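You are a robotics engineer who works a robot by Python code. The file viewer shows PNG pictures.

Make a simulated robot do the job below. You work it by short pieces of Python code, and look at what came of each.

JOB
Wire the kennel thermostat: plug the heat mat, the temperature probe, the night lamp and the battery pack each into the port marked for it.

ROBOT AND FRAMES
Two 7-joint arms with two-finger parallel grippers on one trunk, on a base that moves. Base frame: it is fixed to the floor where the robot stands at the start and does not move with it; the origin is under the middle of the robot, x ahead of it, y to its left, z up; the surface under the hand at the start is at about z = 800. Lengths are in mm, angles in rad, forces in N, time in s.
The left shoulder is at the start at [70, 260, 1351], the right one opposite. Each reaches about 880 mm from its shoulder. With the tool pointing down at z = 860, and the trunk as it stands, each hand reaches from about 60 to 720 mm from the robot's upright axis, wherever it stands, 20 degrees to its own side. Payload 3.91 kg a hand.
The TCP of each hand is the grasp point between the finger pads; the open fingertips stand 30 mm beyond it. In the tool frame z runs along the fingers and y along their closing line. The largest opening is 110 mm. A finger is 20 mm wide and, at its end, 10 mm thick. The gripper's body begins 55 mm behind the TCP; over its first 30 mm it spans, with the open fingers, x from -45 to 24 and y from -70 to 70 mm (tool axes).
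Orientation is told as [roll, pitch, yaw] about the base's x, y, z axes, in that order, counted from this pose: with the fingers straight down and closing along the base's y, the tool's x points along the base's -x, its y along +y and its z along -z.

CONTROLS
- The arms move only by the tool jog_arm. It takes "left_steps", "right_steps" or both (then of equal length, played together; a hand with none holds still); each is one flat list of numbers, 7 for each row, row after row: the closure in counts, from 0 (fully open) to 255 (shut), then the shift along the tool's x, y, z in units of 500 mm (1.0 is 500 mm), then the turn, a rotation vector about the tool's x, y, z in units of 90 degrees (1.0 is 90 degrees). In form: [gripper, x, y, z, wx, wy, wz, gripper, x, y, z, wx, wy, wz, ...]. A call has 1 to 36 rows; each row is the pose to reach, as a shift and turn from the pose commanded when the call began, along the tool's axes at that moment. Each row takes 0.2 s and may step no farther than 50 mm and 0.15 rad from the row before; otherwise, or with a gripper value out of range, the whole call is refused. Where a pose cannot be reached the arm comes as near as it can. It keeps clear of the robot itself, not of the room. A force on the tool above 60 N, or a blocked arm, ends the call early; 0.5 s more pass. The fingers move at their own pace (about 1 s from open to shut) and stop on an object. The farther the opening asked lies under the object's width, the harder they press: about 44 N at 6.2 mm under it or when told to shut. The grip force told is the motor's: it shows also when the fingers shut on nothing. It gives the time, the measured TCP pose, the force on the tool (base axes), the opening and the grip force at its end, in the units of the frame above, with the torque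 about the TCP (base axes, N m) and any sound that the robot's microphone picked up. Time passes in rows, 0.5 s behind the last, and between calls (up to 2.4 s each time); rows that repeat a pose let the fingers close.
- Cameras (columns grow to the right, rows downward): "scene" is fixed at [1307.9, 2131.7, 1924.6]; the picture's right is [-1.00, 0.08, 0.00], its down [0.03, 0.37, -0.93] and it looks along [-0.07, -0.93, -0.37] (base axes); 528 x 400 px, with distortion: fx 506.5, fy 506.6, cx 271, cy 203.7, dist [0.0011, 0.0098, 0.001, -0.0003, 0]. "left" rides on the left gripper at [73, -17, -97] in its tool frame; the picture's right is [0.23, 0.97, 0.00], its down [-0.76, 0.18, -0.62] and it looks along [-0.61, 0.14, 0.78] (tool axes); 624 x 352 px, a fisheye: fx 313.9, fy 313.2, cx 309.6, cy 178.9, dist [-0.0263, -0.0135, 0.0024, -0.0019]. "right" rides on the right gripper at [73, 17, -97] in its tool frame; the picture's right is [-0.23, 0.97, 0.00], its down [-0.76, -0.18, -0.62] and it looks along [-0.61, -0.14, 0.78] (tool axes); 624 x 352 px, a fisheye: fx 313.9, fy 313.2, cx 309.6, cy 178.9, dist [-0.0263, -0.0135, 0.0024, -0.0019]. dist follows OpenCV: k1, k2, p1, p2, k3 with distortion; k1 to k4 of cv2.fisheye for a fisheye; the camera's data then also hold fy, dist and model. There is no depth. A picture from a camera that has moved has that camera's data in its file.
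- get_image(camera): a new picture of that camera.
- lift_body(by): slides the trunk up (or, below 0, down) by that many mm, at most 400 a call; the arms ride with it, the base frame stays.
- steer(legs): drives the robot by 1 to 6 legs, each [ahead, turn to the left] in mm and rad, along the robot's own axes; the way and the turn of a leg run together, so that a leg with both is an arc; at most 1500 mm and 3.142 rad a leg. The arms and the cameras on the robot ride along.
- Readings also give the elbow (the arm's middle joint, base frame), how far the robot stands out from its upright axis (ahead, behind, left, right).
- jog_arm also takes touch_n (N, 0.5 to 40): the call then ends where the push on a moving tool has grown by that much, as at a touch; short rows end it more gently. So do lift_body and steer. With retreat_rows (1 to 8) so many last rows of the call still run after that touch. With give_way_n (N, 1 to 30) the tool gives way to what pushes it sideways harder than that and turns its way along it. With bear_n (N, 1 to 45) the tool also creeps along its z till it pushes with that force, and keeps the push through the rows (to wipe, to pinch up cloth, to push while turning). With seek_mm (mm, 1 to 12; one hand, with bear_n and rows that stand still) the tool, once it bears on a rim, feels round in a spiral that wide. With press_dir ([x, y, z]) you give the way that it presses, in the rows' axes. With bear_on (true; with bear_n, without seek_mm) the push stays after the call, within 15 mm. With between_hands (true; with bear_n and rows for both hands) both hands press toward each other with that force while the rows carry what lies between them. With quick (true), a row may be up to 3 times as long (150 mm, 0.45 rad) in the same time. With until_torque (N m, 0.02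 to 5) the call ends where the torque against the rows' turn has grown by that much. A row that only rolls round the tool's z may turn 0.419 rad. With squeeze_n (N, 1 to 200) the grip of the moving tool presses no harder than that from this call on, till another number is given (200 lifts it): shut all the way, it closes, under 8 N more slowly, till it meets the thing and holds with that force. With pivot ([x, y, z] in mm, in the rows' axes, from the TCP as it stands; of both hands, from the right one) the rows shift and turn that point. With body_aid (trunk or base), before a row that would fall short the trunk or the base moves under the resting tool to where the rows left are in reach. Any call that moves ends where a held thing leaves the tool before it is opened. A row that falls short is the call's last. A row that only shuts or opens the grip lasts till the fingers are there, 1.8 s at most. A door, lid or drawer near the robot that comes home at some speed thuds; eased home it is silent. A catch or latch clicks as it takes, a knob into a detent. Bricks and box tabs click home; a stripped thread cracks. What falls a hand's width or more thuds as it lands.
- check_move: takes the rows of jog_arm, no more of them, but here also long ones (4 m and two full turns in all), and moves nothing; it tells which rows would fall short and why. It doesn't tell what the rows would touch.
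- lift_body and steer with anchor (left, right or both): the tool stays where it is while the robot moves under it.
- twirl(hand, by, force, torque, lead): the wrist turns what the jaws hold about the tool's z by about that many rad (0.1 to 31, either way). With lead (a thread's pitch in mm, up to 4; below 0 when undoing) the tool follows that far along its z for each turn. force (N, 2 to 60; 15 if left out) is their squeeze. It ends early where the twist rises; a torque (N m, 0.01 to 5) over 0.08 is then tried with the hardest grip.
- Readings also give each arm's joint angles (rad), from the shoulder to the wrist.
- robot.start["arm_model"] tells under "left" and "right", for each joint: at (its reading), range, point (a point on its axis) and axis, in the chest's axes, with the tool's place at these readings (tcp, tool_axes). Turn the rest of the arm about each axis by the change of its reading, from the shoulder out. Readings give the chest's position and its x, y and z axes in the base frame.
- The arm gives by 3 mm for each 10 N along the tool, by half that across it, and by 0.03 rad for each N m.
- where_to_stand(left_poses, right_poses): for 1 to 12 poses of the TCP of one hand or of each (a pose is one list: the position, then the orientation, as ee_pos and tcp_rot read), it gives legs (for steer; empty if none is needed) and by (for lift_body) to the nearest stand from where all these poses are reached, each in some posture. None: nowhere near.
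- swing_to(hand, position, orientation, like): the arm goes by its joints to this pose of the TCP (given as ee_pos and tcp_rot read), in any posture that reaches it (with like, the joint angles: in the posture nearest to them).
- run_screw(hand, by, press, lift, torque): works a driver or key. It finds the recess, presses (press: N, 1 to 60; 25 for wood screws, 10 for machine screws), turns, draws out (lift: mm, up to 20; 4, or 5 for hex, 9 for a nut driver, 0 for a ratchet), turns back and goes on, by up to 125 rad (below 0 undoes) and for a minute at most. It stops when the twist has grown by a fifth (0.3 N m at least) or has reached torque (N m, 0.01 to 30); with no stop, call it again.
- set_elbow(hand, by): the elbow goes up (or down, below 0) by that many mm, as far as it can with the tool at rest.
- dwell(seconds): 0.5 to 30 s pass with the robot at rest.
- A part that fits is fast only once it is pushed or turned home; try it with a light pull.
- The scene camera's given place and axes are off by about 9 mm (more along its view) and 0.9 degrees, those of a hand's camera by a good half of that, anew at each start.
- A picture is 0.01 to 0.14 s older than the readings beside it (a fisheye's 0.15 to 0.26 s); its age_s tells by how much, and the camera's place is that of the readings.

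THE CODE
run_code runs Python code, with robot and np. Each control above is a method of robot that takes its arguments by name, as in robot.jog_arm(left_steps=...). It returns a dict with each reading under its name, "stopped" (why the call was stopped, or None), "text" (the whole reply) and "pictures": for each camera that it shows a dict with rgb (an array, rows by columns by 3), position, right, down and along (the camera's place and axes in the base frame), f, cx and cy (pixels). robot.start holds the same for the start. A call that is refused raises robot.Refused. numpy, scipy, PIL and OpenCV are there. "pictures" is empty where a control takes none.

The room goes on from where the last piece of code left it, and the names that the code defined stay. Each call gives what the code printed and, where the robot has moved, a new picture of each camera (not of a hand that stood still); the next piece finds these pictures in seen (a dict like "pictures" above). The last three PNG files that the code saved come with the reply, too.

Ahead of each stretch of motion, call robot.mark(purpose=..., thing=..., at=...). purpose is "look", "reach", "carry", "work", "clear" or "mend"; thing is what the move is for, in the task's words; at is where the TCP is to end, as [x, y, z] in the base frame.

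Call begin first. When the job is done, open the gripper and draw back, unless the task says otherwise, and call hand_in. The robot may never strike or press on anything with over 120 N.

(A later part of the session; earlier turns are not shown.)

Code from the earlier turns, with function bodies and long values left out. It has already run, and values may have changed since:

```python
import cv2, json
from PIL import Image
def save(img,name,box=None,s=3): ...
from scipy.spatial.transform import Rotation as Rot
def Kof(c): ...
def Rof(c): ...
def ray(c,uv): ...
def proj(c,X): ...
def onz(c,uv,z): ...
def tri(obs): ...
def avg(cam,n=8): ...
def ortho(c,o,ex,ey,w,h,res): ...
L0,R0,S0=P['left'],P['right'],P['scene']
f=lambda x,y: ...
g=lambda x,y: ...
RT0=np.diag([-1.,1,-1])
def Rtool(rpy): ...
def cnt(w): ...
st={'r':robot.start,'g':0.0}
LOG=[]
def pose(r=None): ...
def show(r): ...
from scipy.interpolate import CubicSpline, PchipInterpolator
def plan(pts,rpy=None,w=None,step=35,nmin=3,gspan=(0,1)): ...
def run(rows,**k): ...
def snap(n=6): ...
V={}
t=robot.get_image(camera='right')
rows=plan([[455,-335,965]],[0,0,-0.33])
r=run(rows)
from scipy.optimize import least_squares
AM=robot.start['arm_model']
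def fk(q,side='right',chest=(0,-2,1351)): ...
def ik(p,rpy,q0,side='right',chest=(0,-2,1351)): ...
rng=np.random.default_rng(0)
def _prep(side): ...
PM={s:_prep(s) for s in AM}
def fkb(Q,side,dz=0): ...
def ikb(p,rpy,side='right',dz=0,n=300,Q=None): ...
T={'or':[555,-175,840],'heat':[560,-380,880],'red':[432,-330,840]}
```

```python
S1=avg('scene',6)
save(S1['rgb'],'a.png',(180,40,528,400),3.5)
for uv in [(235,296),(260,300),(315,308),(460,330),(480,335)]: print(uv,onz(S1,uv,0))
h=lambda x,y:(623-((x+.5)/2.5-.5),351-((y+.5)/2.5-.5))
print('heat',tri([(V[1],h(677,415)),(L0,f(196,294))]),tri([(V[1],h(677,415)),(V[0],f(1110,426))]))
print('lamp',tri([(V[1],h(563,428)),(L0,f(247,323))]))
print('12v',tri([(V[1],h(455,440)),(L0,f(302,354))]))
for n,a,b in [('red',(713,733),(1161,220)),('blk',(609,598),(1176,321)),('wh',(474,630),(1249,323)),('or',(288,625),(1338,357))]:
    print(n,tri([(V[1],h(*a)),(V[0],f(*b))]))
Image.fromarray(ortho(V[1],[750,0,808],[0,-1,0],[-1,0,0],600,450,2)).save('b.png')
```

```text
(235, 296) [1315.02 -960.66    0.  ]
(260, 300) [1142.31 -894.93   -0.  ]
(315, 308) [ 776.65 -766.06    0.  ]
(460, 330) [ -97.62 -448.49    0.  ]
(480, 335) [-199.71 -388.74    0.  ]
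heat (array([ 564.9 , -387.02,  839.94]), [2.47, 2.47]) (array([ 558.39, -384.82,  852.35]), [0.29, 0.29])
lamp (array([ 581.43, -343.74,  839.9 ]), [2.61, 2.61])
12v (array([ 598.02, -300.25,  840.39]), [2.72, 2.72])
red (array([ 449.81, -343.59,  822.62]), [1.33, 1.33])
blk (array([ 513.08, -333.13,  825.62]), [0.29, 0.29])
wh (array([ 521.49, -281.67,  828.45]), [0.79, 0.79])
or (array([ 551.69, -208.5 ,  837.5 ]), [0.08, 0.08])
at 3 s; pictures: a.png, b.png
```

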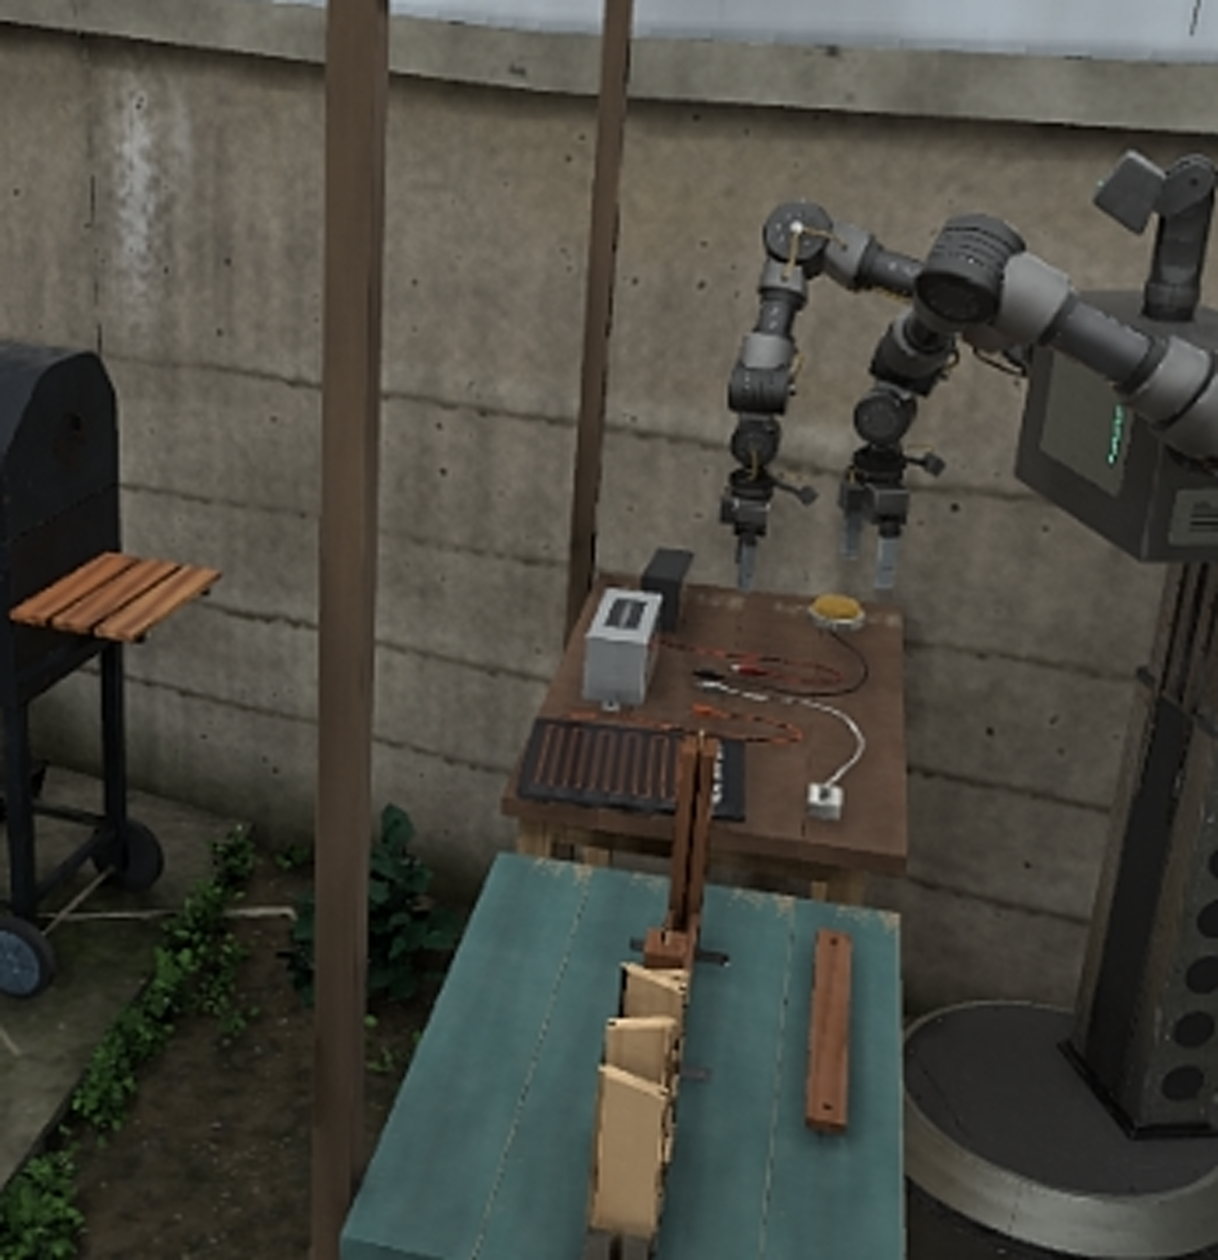

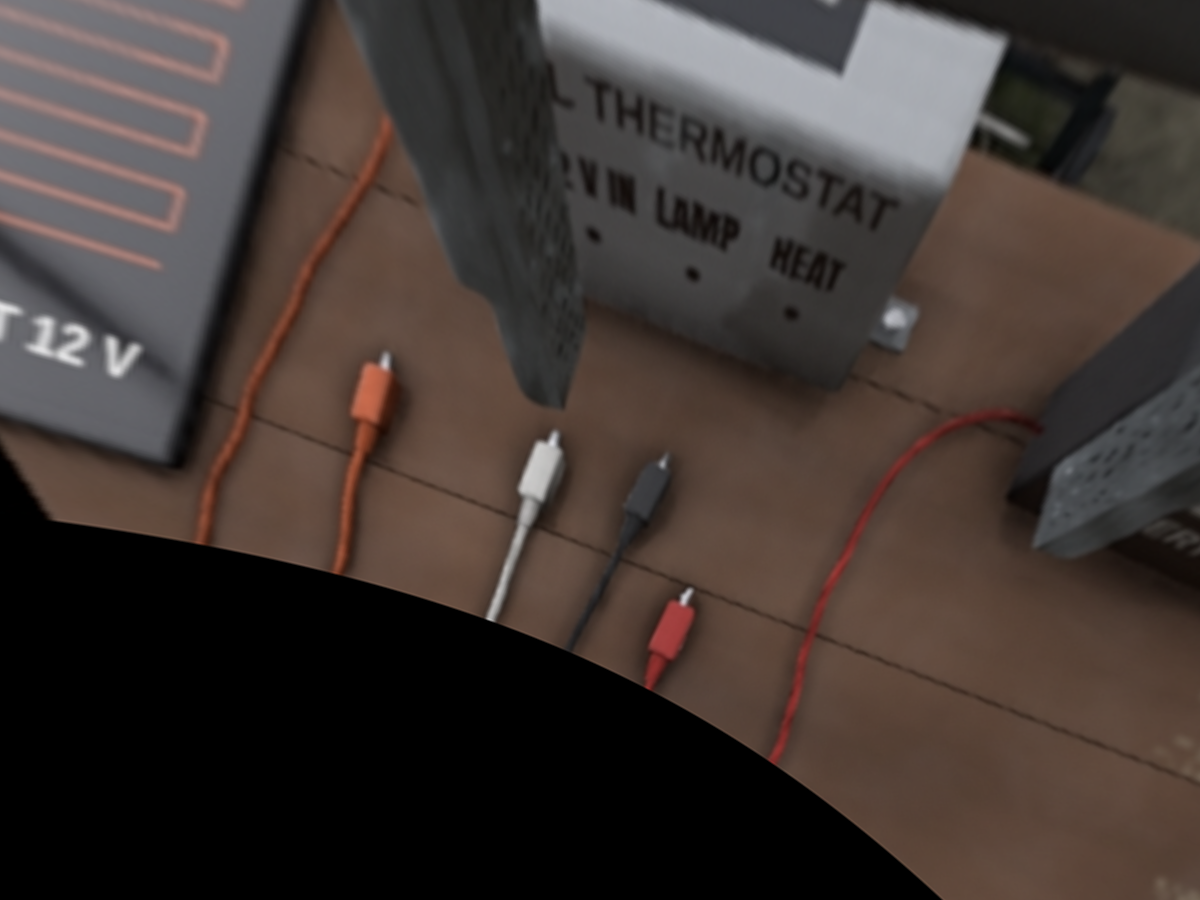

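```python
q0=np.array(st['r']['right_joint angles'])
for dz,p in [(0,[480,-300,990]),(0,[500,-280,980]),(0,[520,-260,975]),(60,[490,-260,1000]),(60,[510,-230,990])]:
    Q,m,el=ikb(np.array(p),[0,0,-0.33],'right',dz,600)
    msk=(Q[:,2]<-0.8)&(Q[:,6]>0)
    if not msk.any(): print(dz,p,'none'); continue
    q=Q[msk][0]; print(dz,p,q,m[msk][0])
    x,R,ps,_=fkb(q0+np.linspace(0,1,7)[:,None]*(q-q0),'right',dz)
    print(np.c_[x,R[:,:,2],ps[:,3]].round(1))
for dz in (40,60,79):
  for nme,p in list(T.items())+[('or up',[540,-190,930]),('mid',[470,-280,930])]:
    Q,m,el=ikb(np.array(p),[0,0,-0.35],'right',dz); msk=(Q[:,2]<-0.8)&(Q[:,6]>0)
    if msk.any(): print(dz,nme,Q[msk][0],round(m[msk][0],2))
```

```text
0 [480, -300, 990] [ 1.39  0.75 -1.63  1.84 -1.43 -0.18  2.98] 0.022159182074368733
[[ 440.6 -366.9  983.4   -0.     0.    -1.   373.  -467.2 1451. ]
 [ 418.9 -556.7 1063.7    0.1   -0.2   -1.   251.  -557.7 1505. ]
 [ 336.8 -631.3 1052.1    0.1   -0.2   -1.   137.4 -617.6 1464.9]
 [ 302.5 -588.7  976.9    0.1    0.    -1.    93.3 -640.4 1363.7]
 [ 338.9 -476.7  921.9    0.     0.2   -1.   140.4 -625.  1266.7]
 [ 406.5 -363.4  928.3   -0.1    0.2   -1.   250.3 -574.9 1235.2]
 [ 480.  -300.   990.     0.     0.    -1.   362.  -497.2 1294.6]]
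0 [500, -280, 980] [ 1.37  0.68 -1.63  1.74 -1.41 -0.18  2.95] 0.04875773793520821
[[ 440.6 -366.9  983.4   -0.     0.    -1.   373.  -467.2 1451. ]
 [ 420.8 -562.3 1061.9    0.1   -0.2   -1.   248.9 -560.7 1501.8]
 [ 337.9 -639.  1044.6    0.1   -0.2   -1.   135.1 -620.7 1456.1]
 [ 305.9 -592.5  962.2    0.1    0.    -1.    94.8 -640.5 1349.3]
 [ 348.2 -472.5  904.2    0.     0.2   -1.   148.7 -619.1 1250.4]
 [ 421.7 -350.7  912.7   -0.1    0.2   -1.   264.6 -560.8 1222. ]
 [ 500.  -280.   980.     0.     0.    -1.   377.8 -474.1 1287.4]]
0 [520, -260, 975] [ 1.38  0.6  -1.65  1.64 -1.39 -0.17  2.93] 0.07133294415194413
[[ 440.6 -366.9  983.4   -0.     0.    -1.   373.  -467.2 1451. ]
 [ 422.2 -568.2 1060.8    0.1   -0.2   -1.   246.  -563.6 1499.3]
 [ 338.1 -645.9 1037.2    0.1   -0.2   -1.   131.8 -623.6 1447.6]
 [ 309.6 -593.6  947.6    0.1    0.    -1.    96.2 -640.1 1335.1]
 [ 358.6 -464.3  887.9    0.     0.2   -1.   158.2 -612.3 1235.3]
 [ 437.6 -334.8  900.6   -0.1    0.2   -1.   280.4 -545.6 1212.8]
 [ 520.  -260.   975.     0.     0.    -1.   393.1 -450.  1287.2]]
60 [490, -260, 1000] [ 1.25  0.63 -1.58  1.7  -1.41 -0.28  2.95] 0.05280797722165742
[[ 440.6 -366.9 1043.4   -0.     0.    -1.   373.  -467.2 1511. ]
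 [ 420.6 -564.2 1115.8    0.1   -0.2   -1.   250.4 -562.3 1556.7]
 [ 335.  -644.  1094.2    0.1   -0.2   -1.   137.6 -622.3 1508.6]
 [ 297.3 -598.8 1006.4    0.    -0.    -1.    95.5 -640.3 1399.8]
 [ 335.1 -475.5  940.    -0.     0.2   -1.   145.7 -615.2 1295.4]
 [ 408.7 -344.9  940.2   -0.1    0.2   -1.   259.8 -551.8 1256.8]
 [ 490.  -260.  1000.     0.     0.    -1.   377.4 -459.3 1309.3]]
60 [510, -230, 990] [ 1.28  0.53 -1.63  1.59 -1.36 -0.26  2.94] 0.06349168751752865
[[ 440.6 -366.9 1043.4   -0.     0.    -1.   373.  -467.2 1511. ]
 [ 420.8 -571.6 1113.8    0.1   -0.2   -1.   246.3 -566.2 1553.6]
 [ 332.8 -651.3 1083.     0.1   -0.2   -1.   132.4 -626.1 1497.4]
 [ 299.1 -596.   985.     0.     0.    -1.    96.3 -639.2 1380.6]
 [ 345.  -458.7  916.6   -0.     0.2   -1.   157.2 -605.2 1275.1]
 [ 424.3 -318.   922.2   -0.1    0.2   -1.   279.9 -530.4 1244.5]
 [ 510.  -230.   990.     0.     0.    -1.   396.4 -426.3 1309.9]]
40 or [ 1.12  0.22 -1.77  0.94 -1.07 -0.19  2.64] 0.36
40 heat [ 1.27  0.59 -1.98  1.09 -0.95  0.03  2.48] 0.52
40 red [ 0.92  0.76 -1.57  1.55 -1.08 -0.45  2.6 ] 0.38
40 or up [ 1.18  0.38 -1.56  1.3  -1.34 -0.31  2.81] 0.12
40 mid [ 1.12  0.67 -1.56  1.67 -1.33 -0.37  2.87] 0.13
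60 or [ 1.05  0.19 -1.67  0.82 -1.07 -0.24  2.52] 0.39
60 heat [ 1.2   0.57 -1.9   1.01 -0.96  0.    2.41] 0.51
60 red [ 0.9   0.73 -1.6   1.49 -1.02 -0.43  2.56] 0.45
60 or up [ 1.18  0.36 -1.62  1.26 -1.27 -0.29  2.79] 0.2
60 mid [ 1.14  0.66 -1.65  1.63 -1.23 -0.36  2.84] 0.16
79 or [ 1.04  0.15 -1.75  0.73 -1.01 -0.17  2.51] 0.46
79 heat [ 1.17  0.53 -1.94  0.94 -0.91  0.04  2.4 ] 0.56
79 red [ 0.84  0.71 -1.55  1.42 -1.   -0.45  2.49] 0.47
79 or up [ 1.16  0.34 -1.67  1.21 -1.21 -0.28  2.76] 0.24
79 mid [ 1.06  0.65 -1.58  1.57 -1.24 -0.4   2.77] 0.23
at 3 s; pictures: none, as the robot has not moved
```

```python
robot.mark(purpose='reach',thing='heat mat plug',at=[490,-260,995])
r=robot.lift_body(by=60); st['r']=r; show(r)
V[2]=snap()
try:
    r=robot.swing_to(hand='right',position=[490,-260,995],orientation=[0,0,-0.33],like=[1.25,0.63,-1.58,1.7,-1.39,-0.28,2.93]); st['r']=r; print(r['text'])
    V[3]=snap(); save(V[3]['rgb'][::-1,::-1],'a.png',None,2.5)
except robot.Refused as e: print('refused',e)
```

```text
t 3.9 stop None pos [441.9, -364.9, 1041.6] rot [0.002, 0.007, -0.281] F [0.6, 0.3, 0.0] T [0.03, -0.02, -0.03] w 110.0 gf 0.0
t: 6.3
left_ee_pos: [384.7, -39.1, 1171.7]
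left_tcp_rot: [-0.001, 0.0, 0.001]
left_contact_force: [1.5, 0.0, 0.2]
left_wrist_torque: [0.0, 0.05, 0.03]
left_grip_width: 110.0
left_gripper_force: 0.0
left_joint angles: [2.126, -0.229, -2.11, 1.941, -0.771, 0.288, -2.576]
left_elbow: [384.0, 149.6, 1586.7]
right_ee_pos: [388.4, -517.6, 1116.7]
right_tcp_rot: [0.117, -0.103, -0.647]
right_contact_force: [-0.8, -0.2, -0.9]
right_wrist_torque: [-0.01, 0.04, 0.02]
right_grip_width: 110.0
right_gripper_force: 0.2
right_joint angles: [-0.564, 1.918, 0.099, 2.065, -0.86, -0.026, 2.838]
right_elbow: [165.8, -614.9, 1505.9]
the right forearm leant on something, up to 30 N
trunk travel left (down, up): [-920.0, 20.0]
robot x, y, heading: [0.8, -2.2, 0.003]
stands out: [463.0, 284.0, 329.0, 694.0]
chest position: [1.1, 1.3, 1410.8]
chest axes: [[1.0, 0.0019, -0.0007], [-0.0019, 1.0, -0.0008], [0.0007, 0.0008, 1.0]]
stops so far: 1
stopped (right hand): the arm was blocked (forearm on something outside); the commanded pose is now the measured one
at 6 s; pictures: scene, right, left, a.png
```

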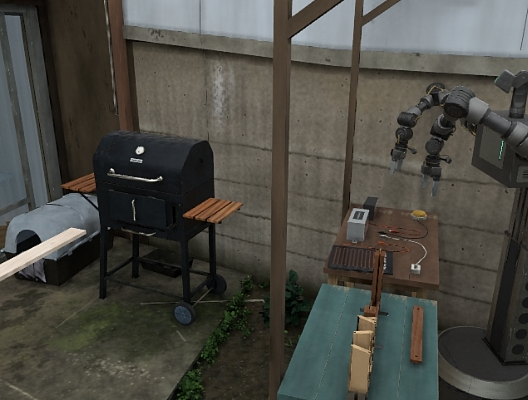

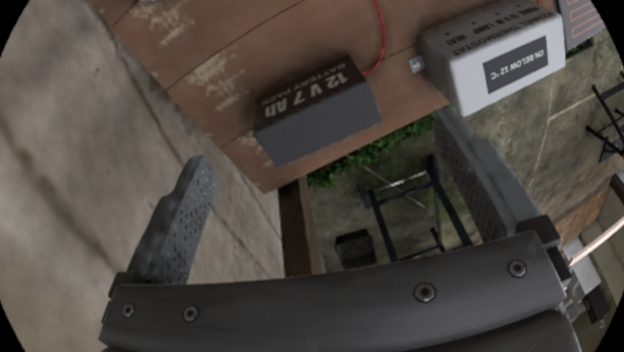

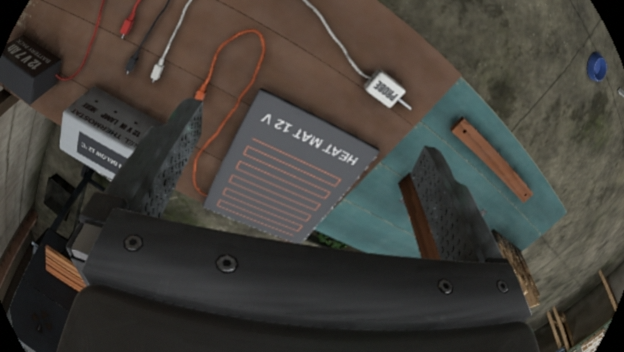

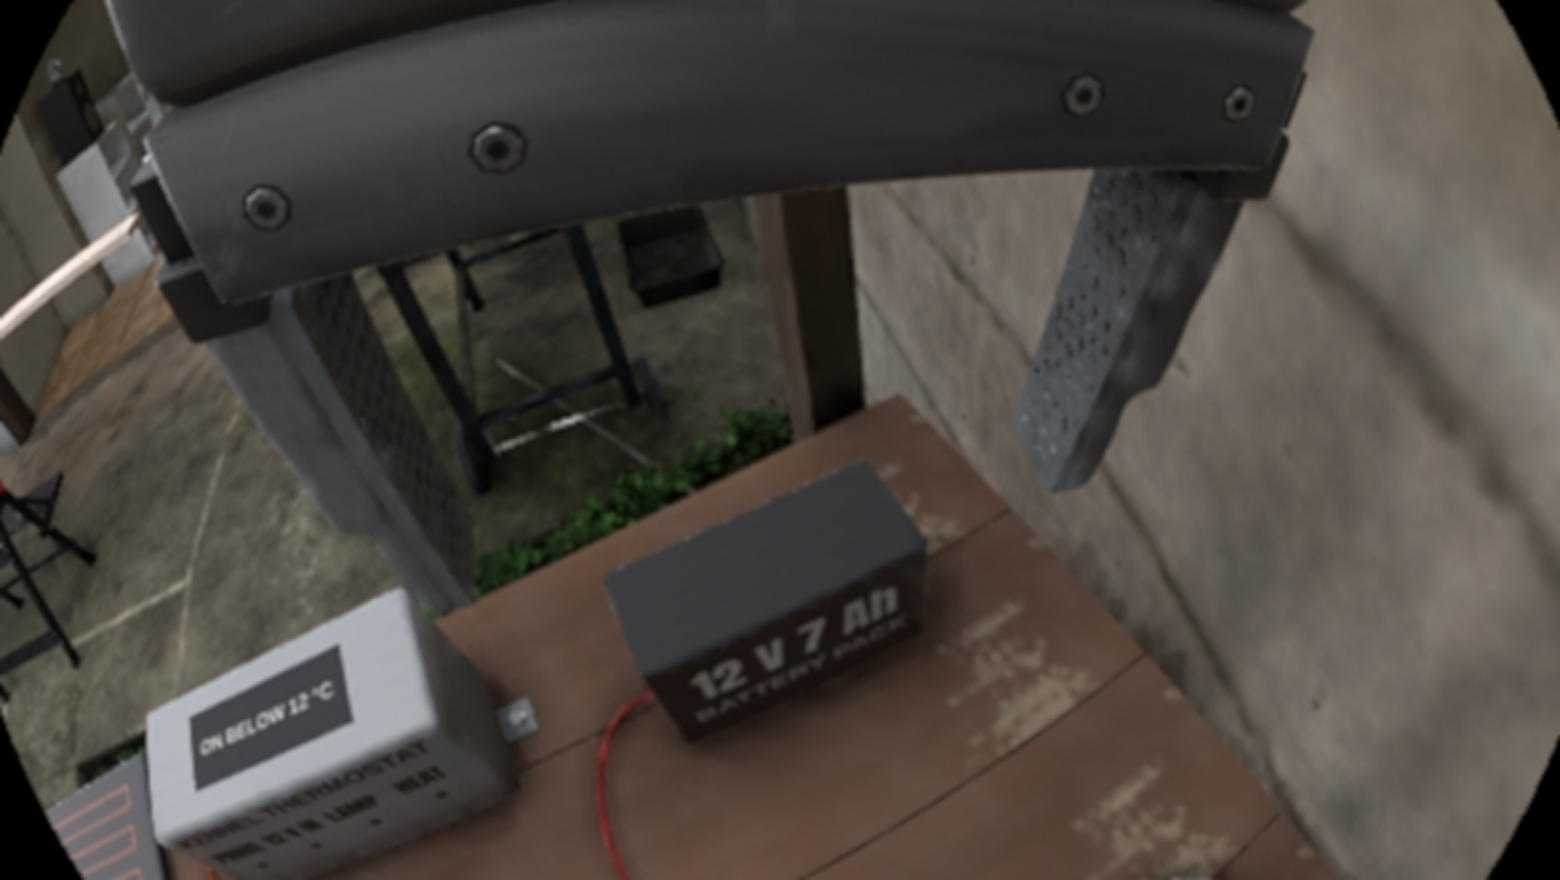

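```python
YT=-0.35
U=np.array([np.cos(YT),np.sin(YT),0]);W=np.array([-np.sin(YT),np.cos(YT),0]);Z=np.array([0,0,1.])
# plane sweep for the wall
for v in range(-560,-720,-15):
    ims=[cv2.cvtColor(ortho(V[k],U*380+W*v+Z*1000,U,-Z,220,200,0.7),cv2.COLOR_RGB2GRAY).astype(np.float32) for k in (0,3)]
    ims=[cv2.GaussianBlur(i,(0,0),1.5)-cv2.GaussianBlur(i,(0,0),8) for i in ims]; ims=[np.clip(i,-3,3) for i in ims]
    print(v,round(np.corrcoef(ims[0].ravel(),ims[1].ravel())[0,1],2),end='; ')
print()
q0=np.array(st['r']['right_joint angles'])
for th in (0.28,0.35):
  Rz=Rot.from_euler('z',th).as_matrix()
  for nme,p in list(T.items())+[('or up',[540,-190,930]),('probe',[600,-250,870]),('sw',[540,-210,980]),('sw2',[540,-210,960])]:
    Q,m,el=ikb(Rz.T@np.array(p),[0,0,-0.33-th],'right',60,400); msk=(Q[:,2]<-0.8)&(Q[:,6]>0)
    if msk.any():
        print(th,nme,Q[msk][0],round(m[msk][0],2),'elbow v',round((Rz@el[msk][0])@W))
        if nme[:2]=='sw':
            x,R,ps,_=fkb(q0+np.linspace(0,1,7)[:,None]*(Q[msk][0]-q0),'right',60); x=x@Rz.T
            print(np.c_[x@U,x@W,x[:,2],ps[:,3]@Rz.T@W].round())
    else: print(th,nme,'none')
```

```text
-560 -0.09; -575 -0.12; -590 -0.03; -605 0.21; -620 0.29; -635 0.19; -650 0.05; -665 -0.09; -680 -0.16; -695 -0.19; -710 -0.22; 
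0.28 or [ 0.88  0.63 -1.42  1.25 -1.11 -0.42  2.66] 0.34 elbow v -181
0.28 heat [ 1.05  1.03 -1.76  1.34 -0.89 -0.12  2.48] 0.52 elbow v -307
0.28 red [ 0.4   1.05 -1.09  1.69 -0.99 -0.55  2.52] 0.47 elbow v -367
0.28 or up [ 0.94  0.76 -1.31  1.59 -1.37 -0.44  2.91] 0.09 elbow v -221
0.28 probe [ 1.01  0.74 -1.55  1.18 -1.07 -0.24  2.56] 0.4 elbow v -209
0.28 sw [ 1.04  0.85 -1.34  1.73 -1.45 -0.36  3.  ] 0.0 elbow v -242
[[ 619. -193. 1119. -400.]
 [ 616. -245. 1089. -445.]
 [ 597. -251. 1042. -459.]
 [ 577. -214.  995. -441.]
 [ 564. -149.  965. -393.]
 [ 563.  -77.  959. -323.]
 [ 579.  -12.  980. -242.]]
0.28 sw2 [ 1.    0.83 -1.33  1.68 -1.41 -0.39  2.95] 0.05 elbow v -240
[[ 619. -193. 1119. -400.]
 [ 618. -247. 1087. -445.]
 [ 601. -254. 1037. -459.]
 [ 580. -219.  986. -441.]
 [ 566. -154.  953. -393.]
 [ 564.  -81.  943. -323.]
 [ 579.  -12.  960. -240.]]
0.35 or [ 0.75  0.71 -1.22  1.32 -1.16 -0.5   2.64] 0.31 elbow v -188
0.35 heat [ 0.88  1.13 -1.55  1.39 -0.92 -0.17  2.45] 0.55 elbow v -312
0.35 red [ 0.23  1.1  -0.95  1.73 -0.95 -0.55  2.51] 0.49 elbow v -365
0.35 or up [ 0.86  0.85 -1.24  1.66 -1.38 -0.46  2.93] 0.07 elbow v -222
0.35 probe [ 0.96  0.85 -1.52  1.27 -1.05 -0.25  2.59] 0.41 elbow v -212
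0.35 sw none
0.35 sw2 [ 0.91  0.93 -1.24  1.75 -1.42 -0.41  2.97] 0.03 elbow v -241
[[ 631. -150. 1119. -364.]
 [ 634. -201. 1091. -409.]
 [ 619. -216. 1047. -426.]
 [ 598. -192. 1001. -415.]
 [ 581. -141.  966. -376.]
 [ 573.  -76.  952. -316.]
 [ 579.  -12.  960. -241.]]
at 6 s; pictures: none, as the robot has not moved
```

```python
Rz=Rot.from_euler('z',0.27).as_matrix()
robot.mark(purpose='mend',thing='right elbow at the wall',at=[float(x) for x in Rz@pose()[0]])
r=robot.steer(legs=[[0,0.27]]); st['r']=r; print(r['text'])
if r['stopped'] is None:
    V[4]=snap()
    th=r['robot x, y, heading'][2]; Rz=Rot.from_euler('z',th).as_matrix()
    p=560*U-10*W+960*Z
    Q,m,el=ikb(Rz.T@p,[0,0,-0.25-th],'right',60,800); msk=(Q[:,2]<-0.8)&(Q[:,6]>0); q=Q[msk][0]; print(p,q,m[msk][0])
    q0=np.array(r['right_joint angles'])
    x,R,ps,_=fkb(q0+np.linspace(0,1,9)[:,None]*(q-q0),'right',60); x=x@Rz.T
    print(np.c_[x@U,x@W,x[:,2],ps[:,3]@Rz.T@W].round())
    if (ps[:,3]@Rz.T@W).min()>-480:
        robot.mark(purpose='reach',thing='heat mat plug',at=[float(a) for a in p])
        r=robot.swing_to(hand='right',position=[float(a) for a in p],orientation=[0,0,-0.25],like=[float(a) for a in q]); st['r']=r; print(r['text'])
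        V[5]=snap(); save(V[5]['rgb'][::-1,::-1],'a.png',None,2.5)
```

```text
t: 7.8
left_ee_pos: [381.4, 60.5, 1171.5]
left_tcp_rot: [0.001, 0.0, 0.268]
left_contact_force: [0.2, 0.2, 0.0]
left_wrist_torque: [-0.01, 0.01, 0.0]
left_grip_width: 110.0
left_gripper_force: 0.0
left_joint angles: [2.126, -0.229, -2.11, 1.939, -0.771, 0.288, -2.576]
left_elbow: [332.4, 247.6, 1588.0]
right_ee_pos: [510.5, -400.0, 1117.8]
right_tcp_rot: [0.115, -0.102, -0.379]
right_contact_force: [-0.4, -0.2, -0.7]
right_wrist_torque: [-0.01, -0.03, 0.04]
right_grip_width: 110.0
right_gripper_force: 0.1
right_joint angles: [-0.565, 1.922, 0.099, 2.065, -0.864, -0.024, 2.84]
right_elbow: [327.7, -547.1, 1504.5]
the right forearm leant on something, up to 7 N
trunk travel left (down, up): [-920.0, 20.0]
robot x, y, heading: [-2.2, -0.8, 0.274]
stands out: [462.0, 284.0, 327.0, 696.0]
chest position: [0.4, -0.5, 1409.8]
chest axes: [[0.964, 0.2659, 0.0002], [-0.2659, 0.964, 0.0013], [0.0001, -0.0013, 1.0]]
stops so far: 1
[ 522.62 -201.42  960.  ] [ 1.03  0.82 -1.4   1.75 -1.39 -0.4   2.95] 0.05225847690857721
[[ 618. -198. 1119. -402.]
 [ 615. -241. 1096. -439.]
 [ 601. -259. 1061. -459.]
 [ 583. -248. 1021. -461.]
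 [ 565. -215.  984. -443.]
 [ 552. -166.  957. -409.]
 [ 544. -111.  944. -360.]
 [ 546.  -58.  945. -302.]
 [ 560.  -10.  960. -239.]]
t: 11.5
left_ee_pos: [380.9, 61.9, 1171.4]
left_tcp_rot: [0.0, 0.0, 0.268]
left_contact_force: [0.1, 0.2, 0.5]
left_wrist_torque: [0.02, -0.01, -0.04]
left_grip_width: 110.0
left_gripper_force: 0.1
left_joint angles: [2.124, -0.227, -2.107, 1.939, -0.775, 0.29, -2.578]
left_elbow: [333.0, 246.5, 1587.1]
right_ee_pos: [523.1, -201.2, 959.5]
right_tcp_rot: [-0.007, 0.004, -0.247]
right_contact_force: [-0.8, 0.0, 0.1]
right_wrist_torque: [0.03, 0.03, -0.01]
right_grip_width: 110.0
right_gripper_force: 0.1
right_joint angles: [1.058, 0.82, -1.442, 1.744, -1.379, -0.379, 2.953]
right_elbow: [440.5, -413.8, 1276.8]
trunk travel left (down, up): [-920.0, 20.0]
robot x, y, heading: [-2.2, -0.8, 0.274]
stands out: [538.0, 284.0, 328.0, 590.0]
chest position: [0.1, 0.2, 1408.5]
chest axes: [[0.9641, 0.2655, -0.0002], [-0.2655, 0.9641, 0.0002], [0.0003, -0.0001, 1.0]]
stops so far: 1
at 12 s; pictures: scene, right, left, a.png
```

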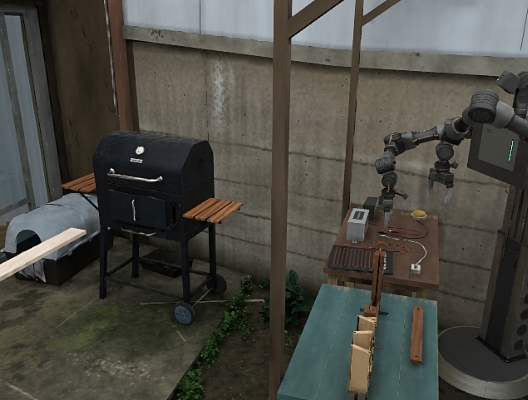

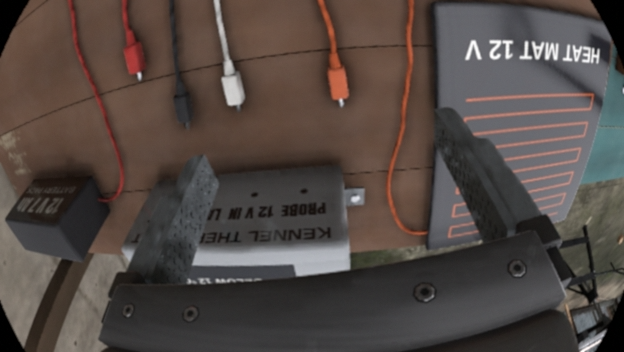

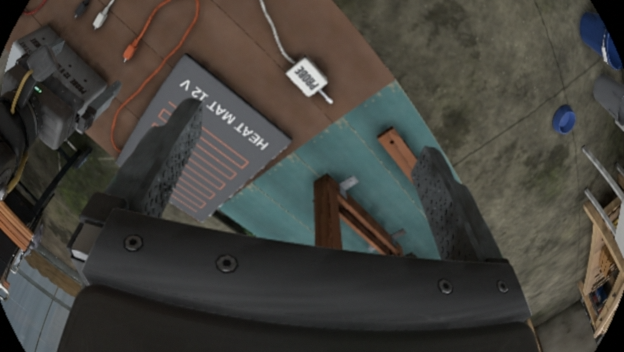

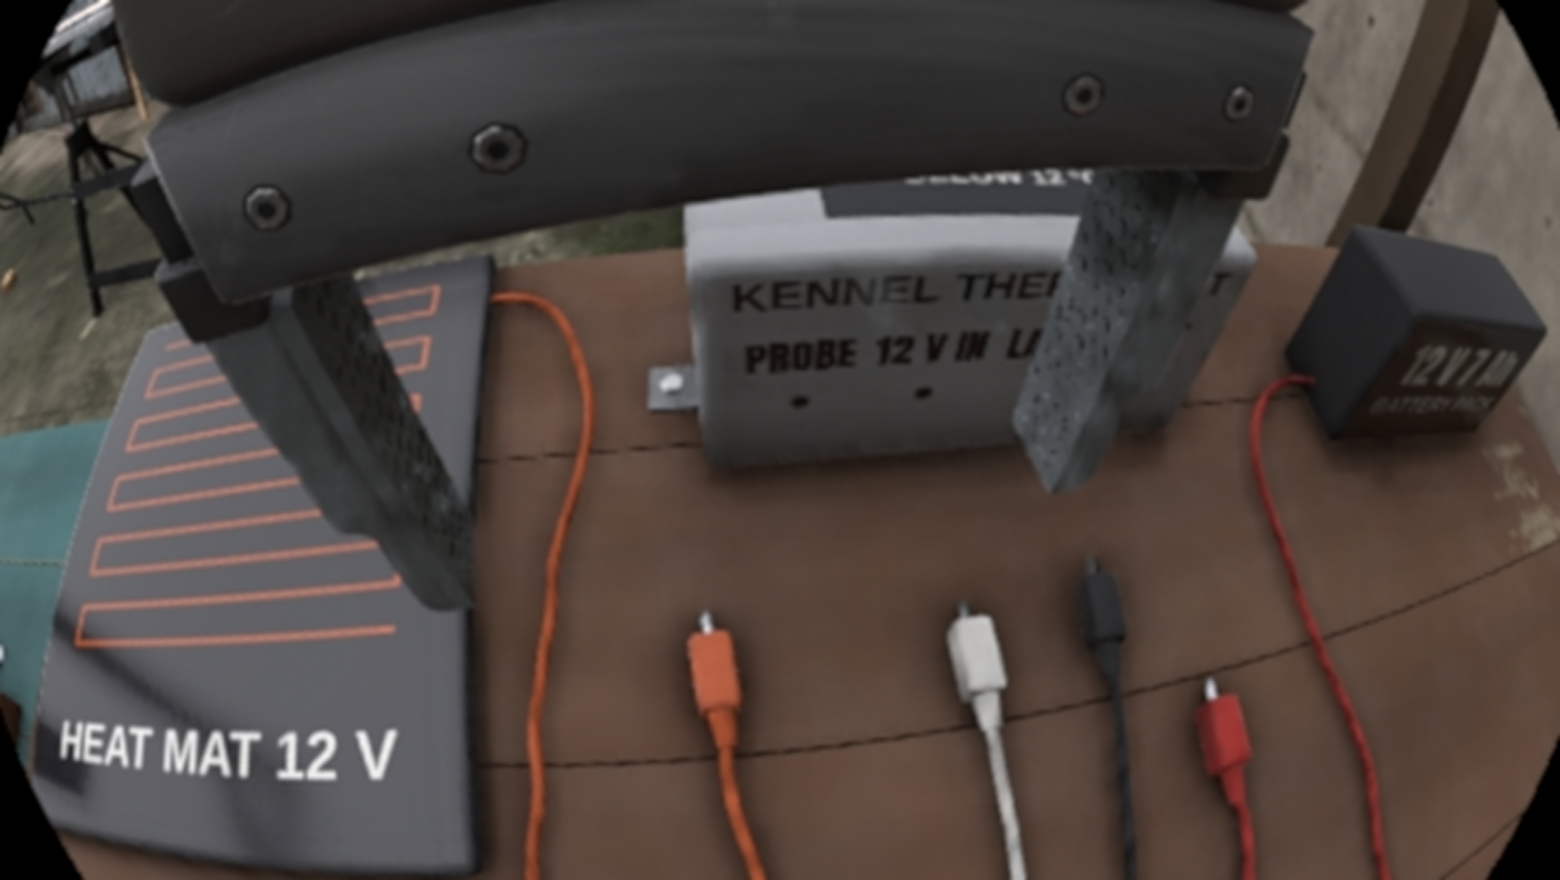

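```python
def crop(c,X,half=24,s=8,uv=None):
    # upright (180 deg turned) crop with ticks in raw pixel coordinates
    u,v=(proj(c,X)[0] if uv is None else uv); u=int(round(u));v=int(round(v))
    n=2*half*s; xs=u+half-(np.arange(n)+.5)/s; ys=v+half-(np.arange(n)+.5)/s
    mx,my=np.meshgrid(xs.astype(np.float32),ys.astype(np.float32))
    im=cv2.remap(c['rgb'],mx,my,cv2.INTER_CUBIC); im=(255*(im/255.)**0.7).astype(np.uint8)
    for a in range((u-half)//10*10+10,u+half,10):
        x=int((u+half-a)*s); cv2.line(im,(x,0),(x,8),(255,255,0),1); cv2.putText(im,str(a),(x-12,20),0,0.4,(255,255,0),1)
        for b in range((v-half)//10*10+10,v+half,10): cv2.circle(im,(x,int((v+half-b)*s)),1,(0,255,255),-1)
    for b in range((v-half)//10*10+10,v+half,10):
        y=int((v+half-b)*s); cv2.line(im,(0,y),(8,y),(255,255,0),1); cv2.putText(im,str(b),(10,y+4),0,0.4,(255,255,0),1)
    return im
for n,a,b in [('red',(713,733),(1210,680)),('blk',(609,598),(1092,560)),('wh',(474,630),(962,603)),('or',(288,625),(704,613)),('12v',(455,440),(923,393)),('or top',(283,672),(713,670))]:
    print(n,tri([(V[1],h(*a)),(V[5],h(*b))]))
save(V[2]['rgb'][::-1,::-1],'a.png',None,2.5)
save(V[4]['rgb'][::-1,::-1],'b.png',None,2.5)
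pl=[[553,-185,810],[512,-270,810],[504,-323,810],[434,-335,810]]
Image.fromarray(np.vstack([np.hstack([crop(V[k],p,32,6) for p in pl]) for k in (1,5)])).save('c.png')
for k in V: print(k, V[k]['Rt'].T@(V[k]['position']-V[k]['tcp']), np.round(Rot.from_matrix(V[k]['Rt'].T@Rof(V[k])).as_rotvec(),4).tolist())
```

```text
red (array([ 455.69, -344.92,  806.63]), [0.18, 0.18])
blk (array([ 522.29, -333.39,  808.84]), [0.26, 0.26])
wh (array([ 533.36, -278.02,  809.06]), [0.38, 0.38])
or (array([ 571.56, -195.08,  810.53]), [0.05, 0.05])
12v (array([ 602.02, -300.53,  840.24]), [0.13, 0.13])
or top (array([ 550.02, -188.57,  811.65]), [0.32, 0.32])
0 [ 73.1   17.6  -96.36] [-0.4764, -0.6032, 1.723]
1 [ 72.39  17.02 -96.12] [-0.4793, -0.6033, 1.7231]
2 [ 74.86  16.67 -97.75] [-0.4795, -0.6026, 1.7226]
3 [ 72.82  17.16 -97.58] [-0.4789, -0.6029, 1.7246]
4 [ 72.77  17.07 -97.  ] [-0.4797, -0.6042, 1.7232]
5 [ 73.89  18.01 -98.23] [-0.4812, -0.604, 1.7264]
at 12 s; pictures: a.png, b.png, c.png
```

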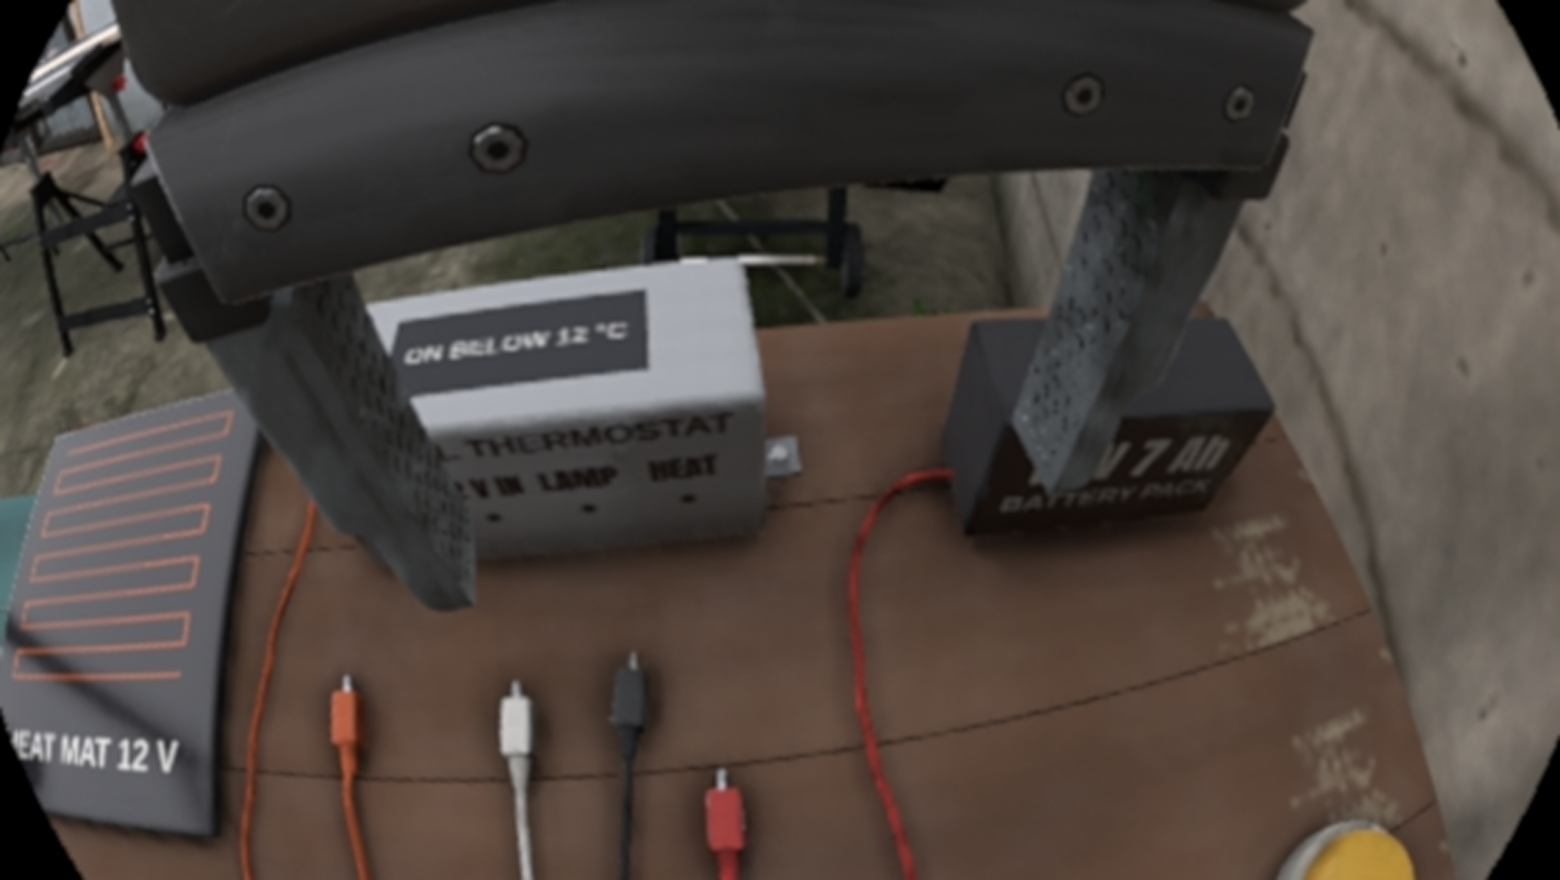

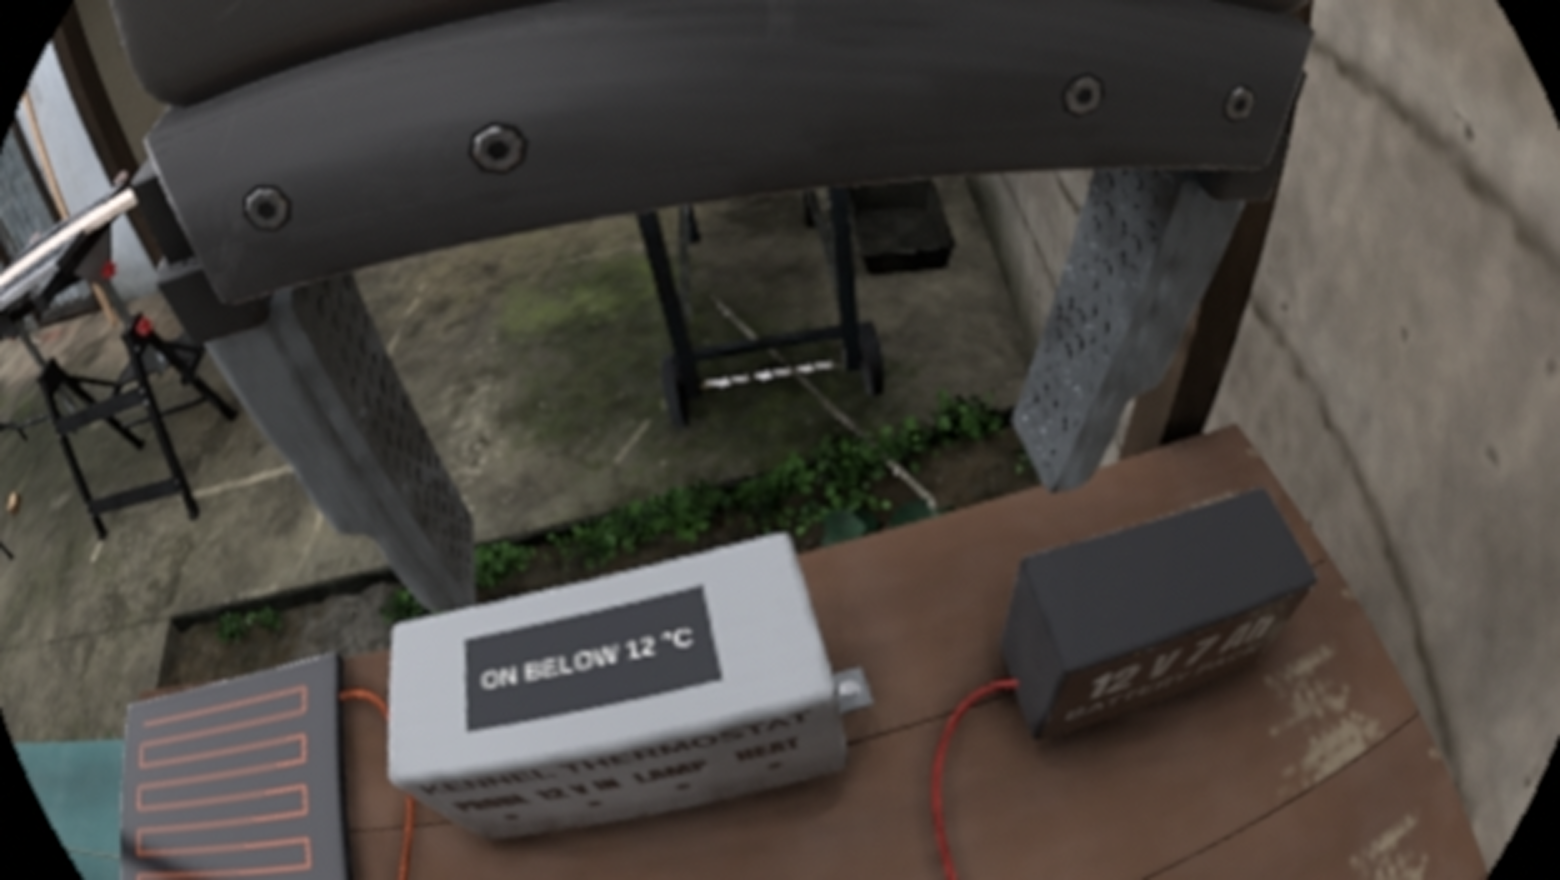

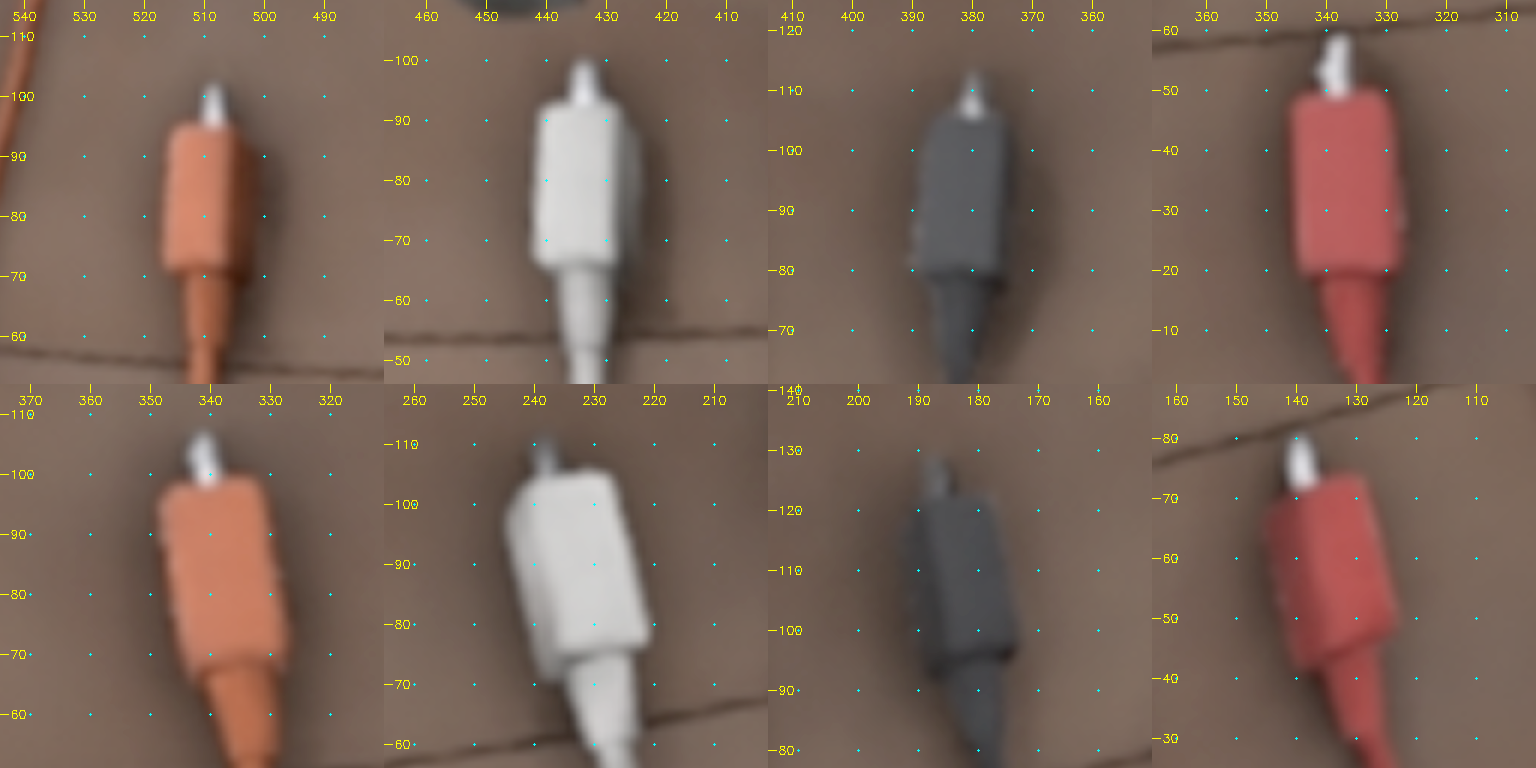

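```python
def flat(rows): return [float(x) for row in rows for x in row]
def go(pts,rpy=None,w=None,purpose=None,thing=None,step=35,nmin=3,gspan=(0,1),**k):
    rows=plan(pts,rpy,w,step,nmin,gspan)
    t=robot.check_move(right_steps=flat(rows))['text']
    if 'short' in t: print('NOT MOVED:',t); return None
    if purpose: robot.mark(purpose=purpose,thing=thing,at=[float(a) for a in np.atleast_2d(pts)[-1]])
    return run(rows,**k)
r=go([[548,-188,872]],[0,0,-0.25],40,'reach','heat mat plug',step=25)
if r: V[6]=snap(); save(V[6]['rgb'][::-1,::-1],'a.png',None,2.5); print(r['text'])
```

```text
t 13.3 stop None pos [547.4, -188.7, 872.3] rot [0.011, -0.006, -0.251] F [0.4, 0.9, -0.9] T [0.0, 0.03, 0.0] w 40.4 gf 0.1
t: 13.3
left_ee_pos: [380.9, 61.9, 1171.4]
left_tcp_rot: [0.0, 0.0, 0.268]
left_contact_force: [0.0, 0.4, -0.6]
left_wrist_torque: [0.0, -0.01, 0.0]
left_grip_width: 110.0
left_gripper_force: 0.0
left_joint angles: [2.122, -0.229, -2.108, 1.939, -0.775, 0.286, -2.578]
left_elbow: [333.0, 246.5, 1587.1]
right_ee_pos: [547.4, -188.7, 872.3]
right_tcp_rot: [0.011, -0.006, -0.251]
right_contact_force: [0.4, 0.9, -0.9]
right_wrist_torque: [0.0, 0.03, 0.0]
right_grip_width: 40.4
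right_gripper_force: 0.1
right_joint angles: [0.958, 0.702, -1.506, 1.414, -1.133, -0.394, 2.697]
right_elbow: [441.3, -377.3, 1232.5]
right joints allow a turn about the tool's z of: [0.349, -6.109]
trunk travel left (down, up): [-920.0, 20.0]
robot x, y, heading: [-2.2, -0.8, 0.274]
stands out: [553.0, 284.0, 328.0, 553.0]
chest position: [-0.1, -1.6, 1411.3]
chest axes: [[0.9641, 0.2655, -0.0002], [-0.2655, 0.9641, 0.0002], [0.0002, -0.0001, 1.0]]
stops so far: 1
at 13 s; pictures: scene, right, a.png
```

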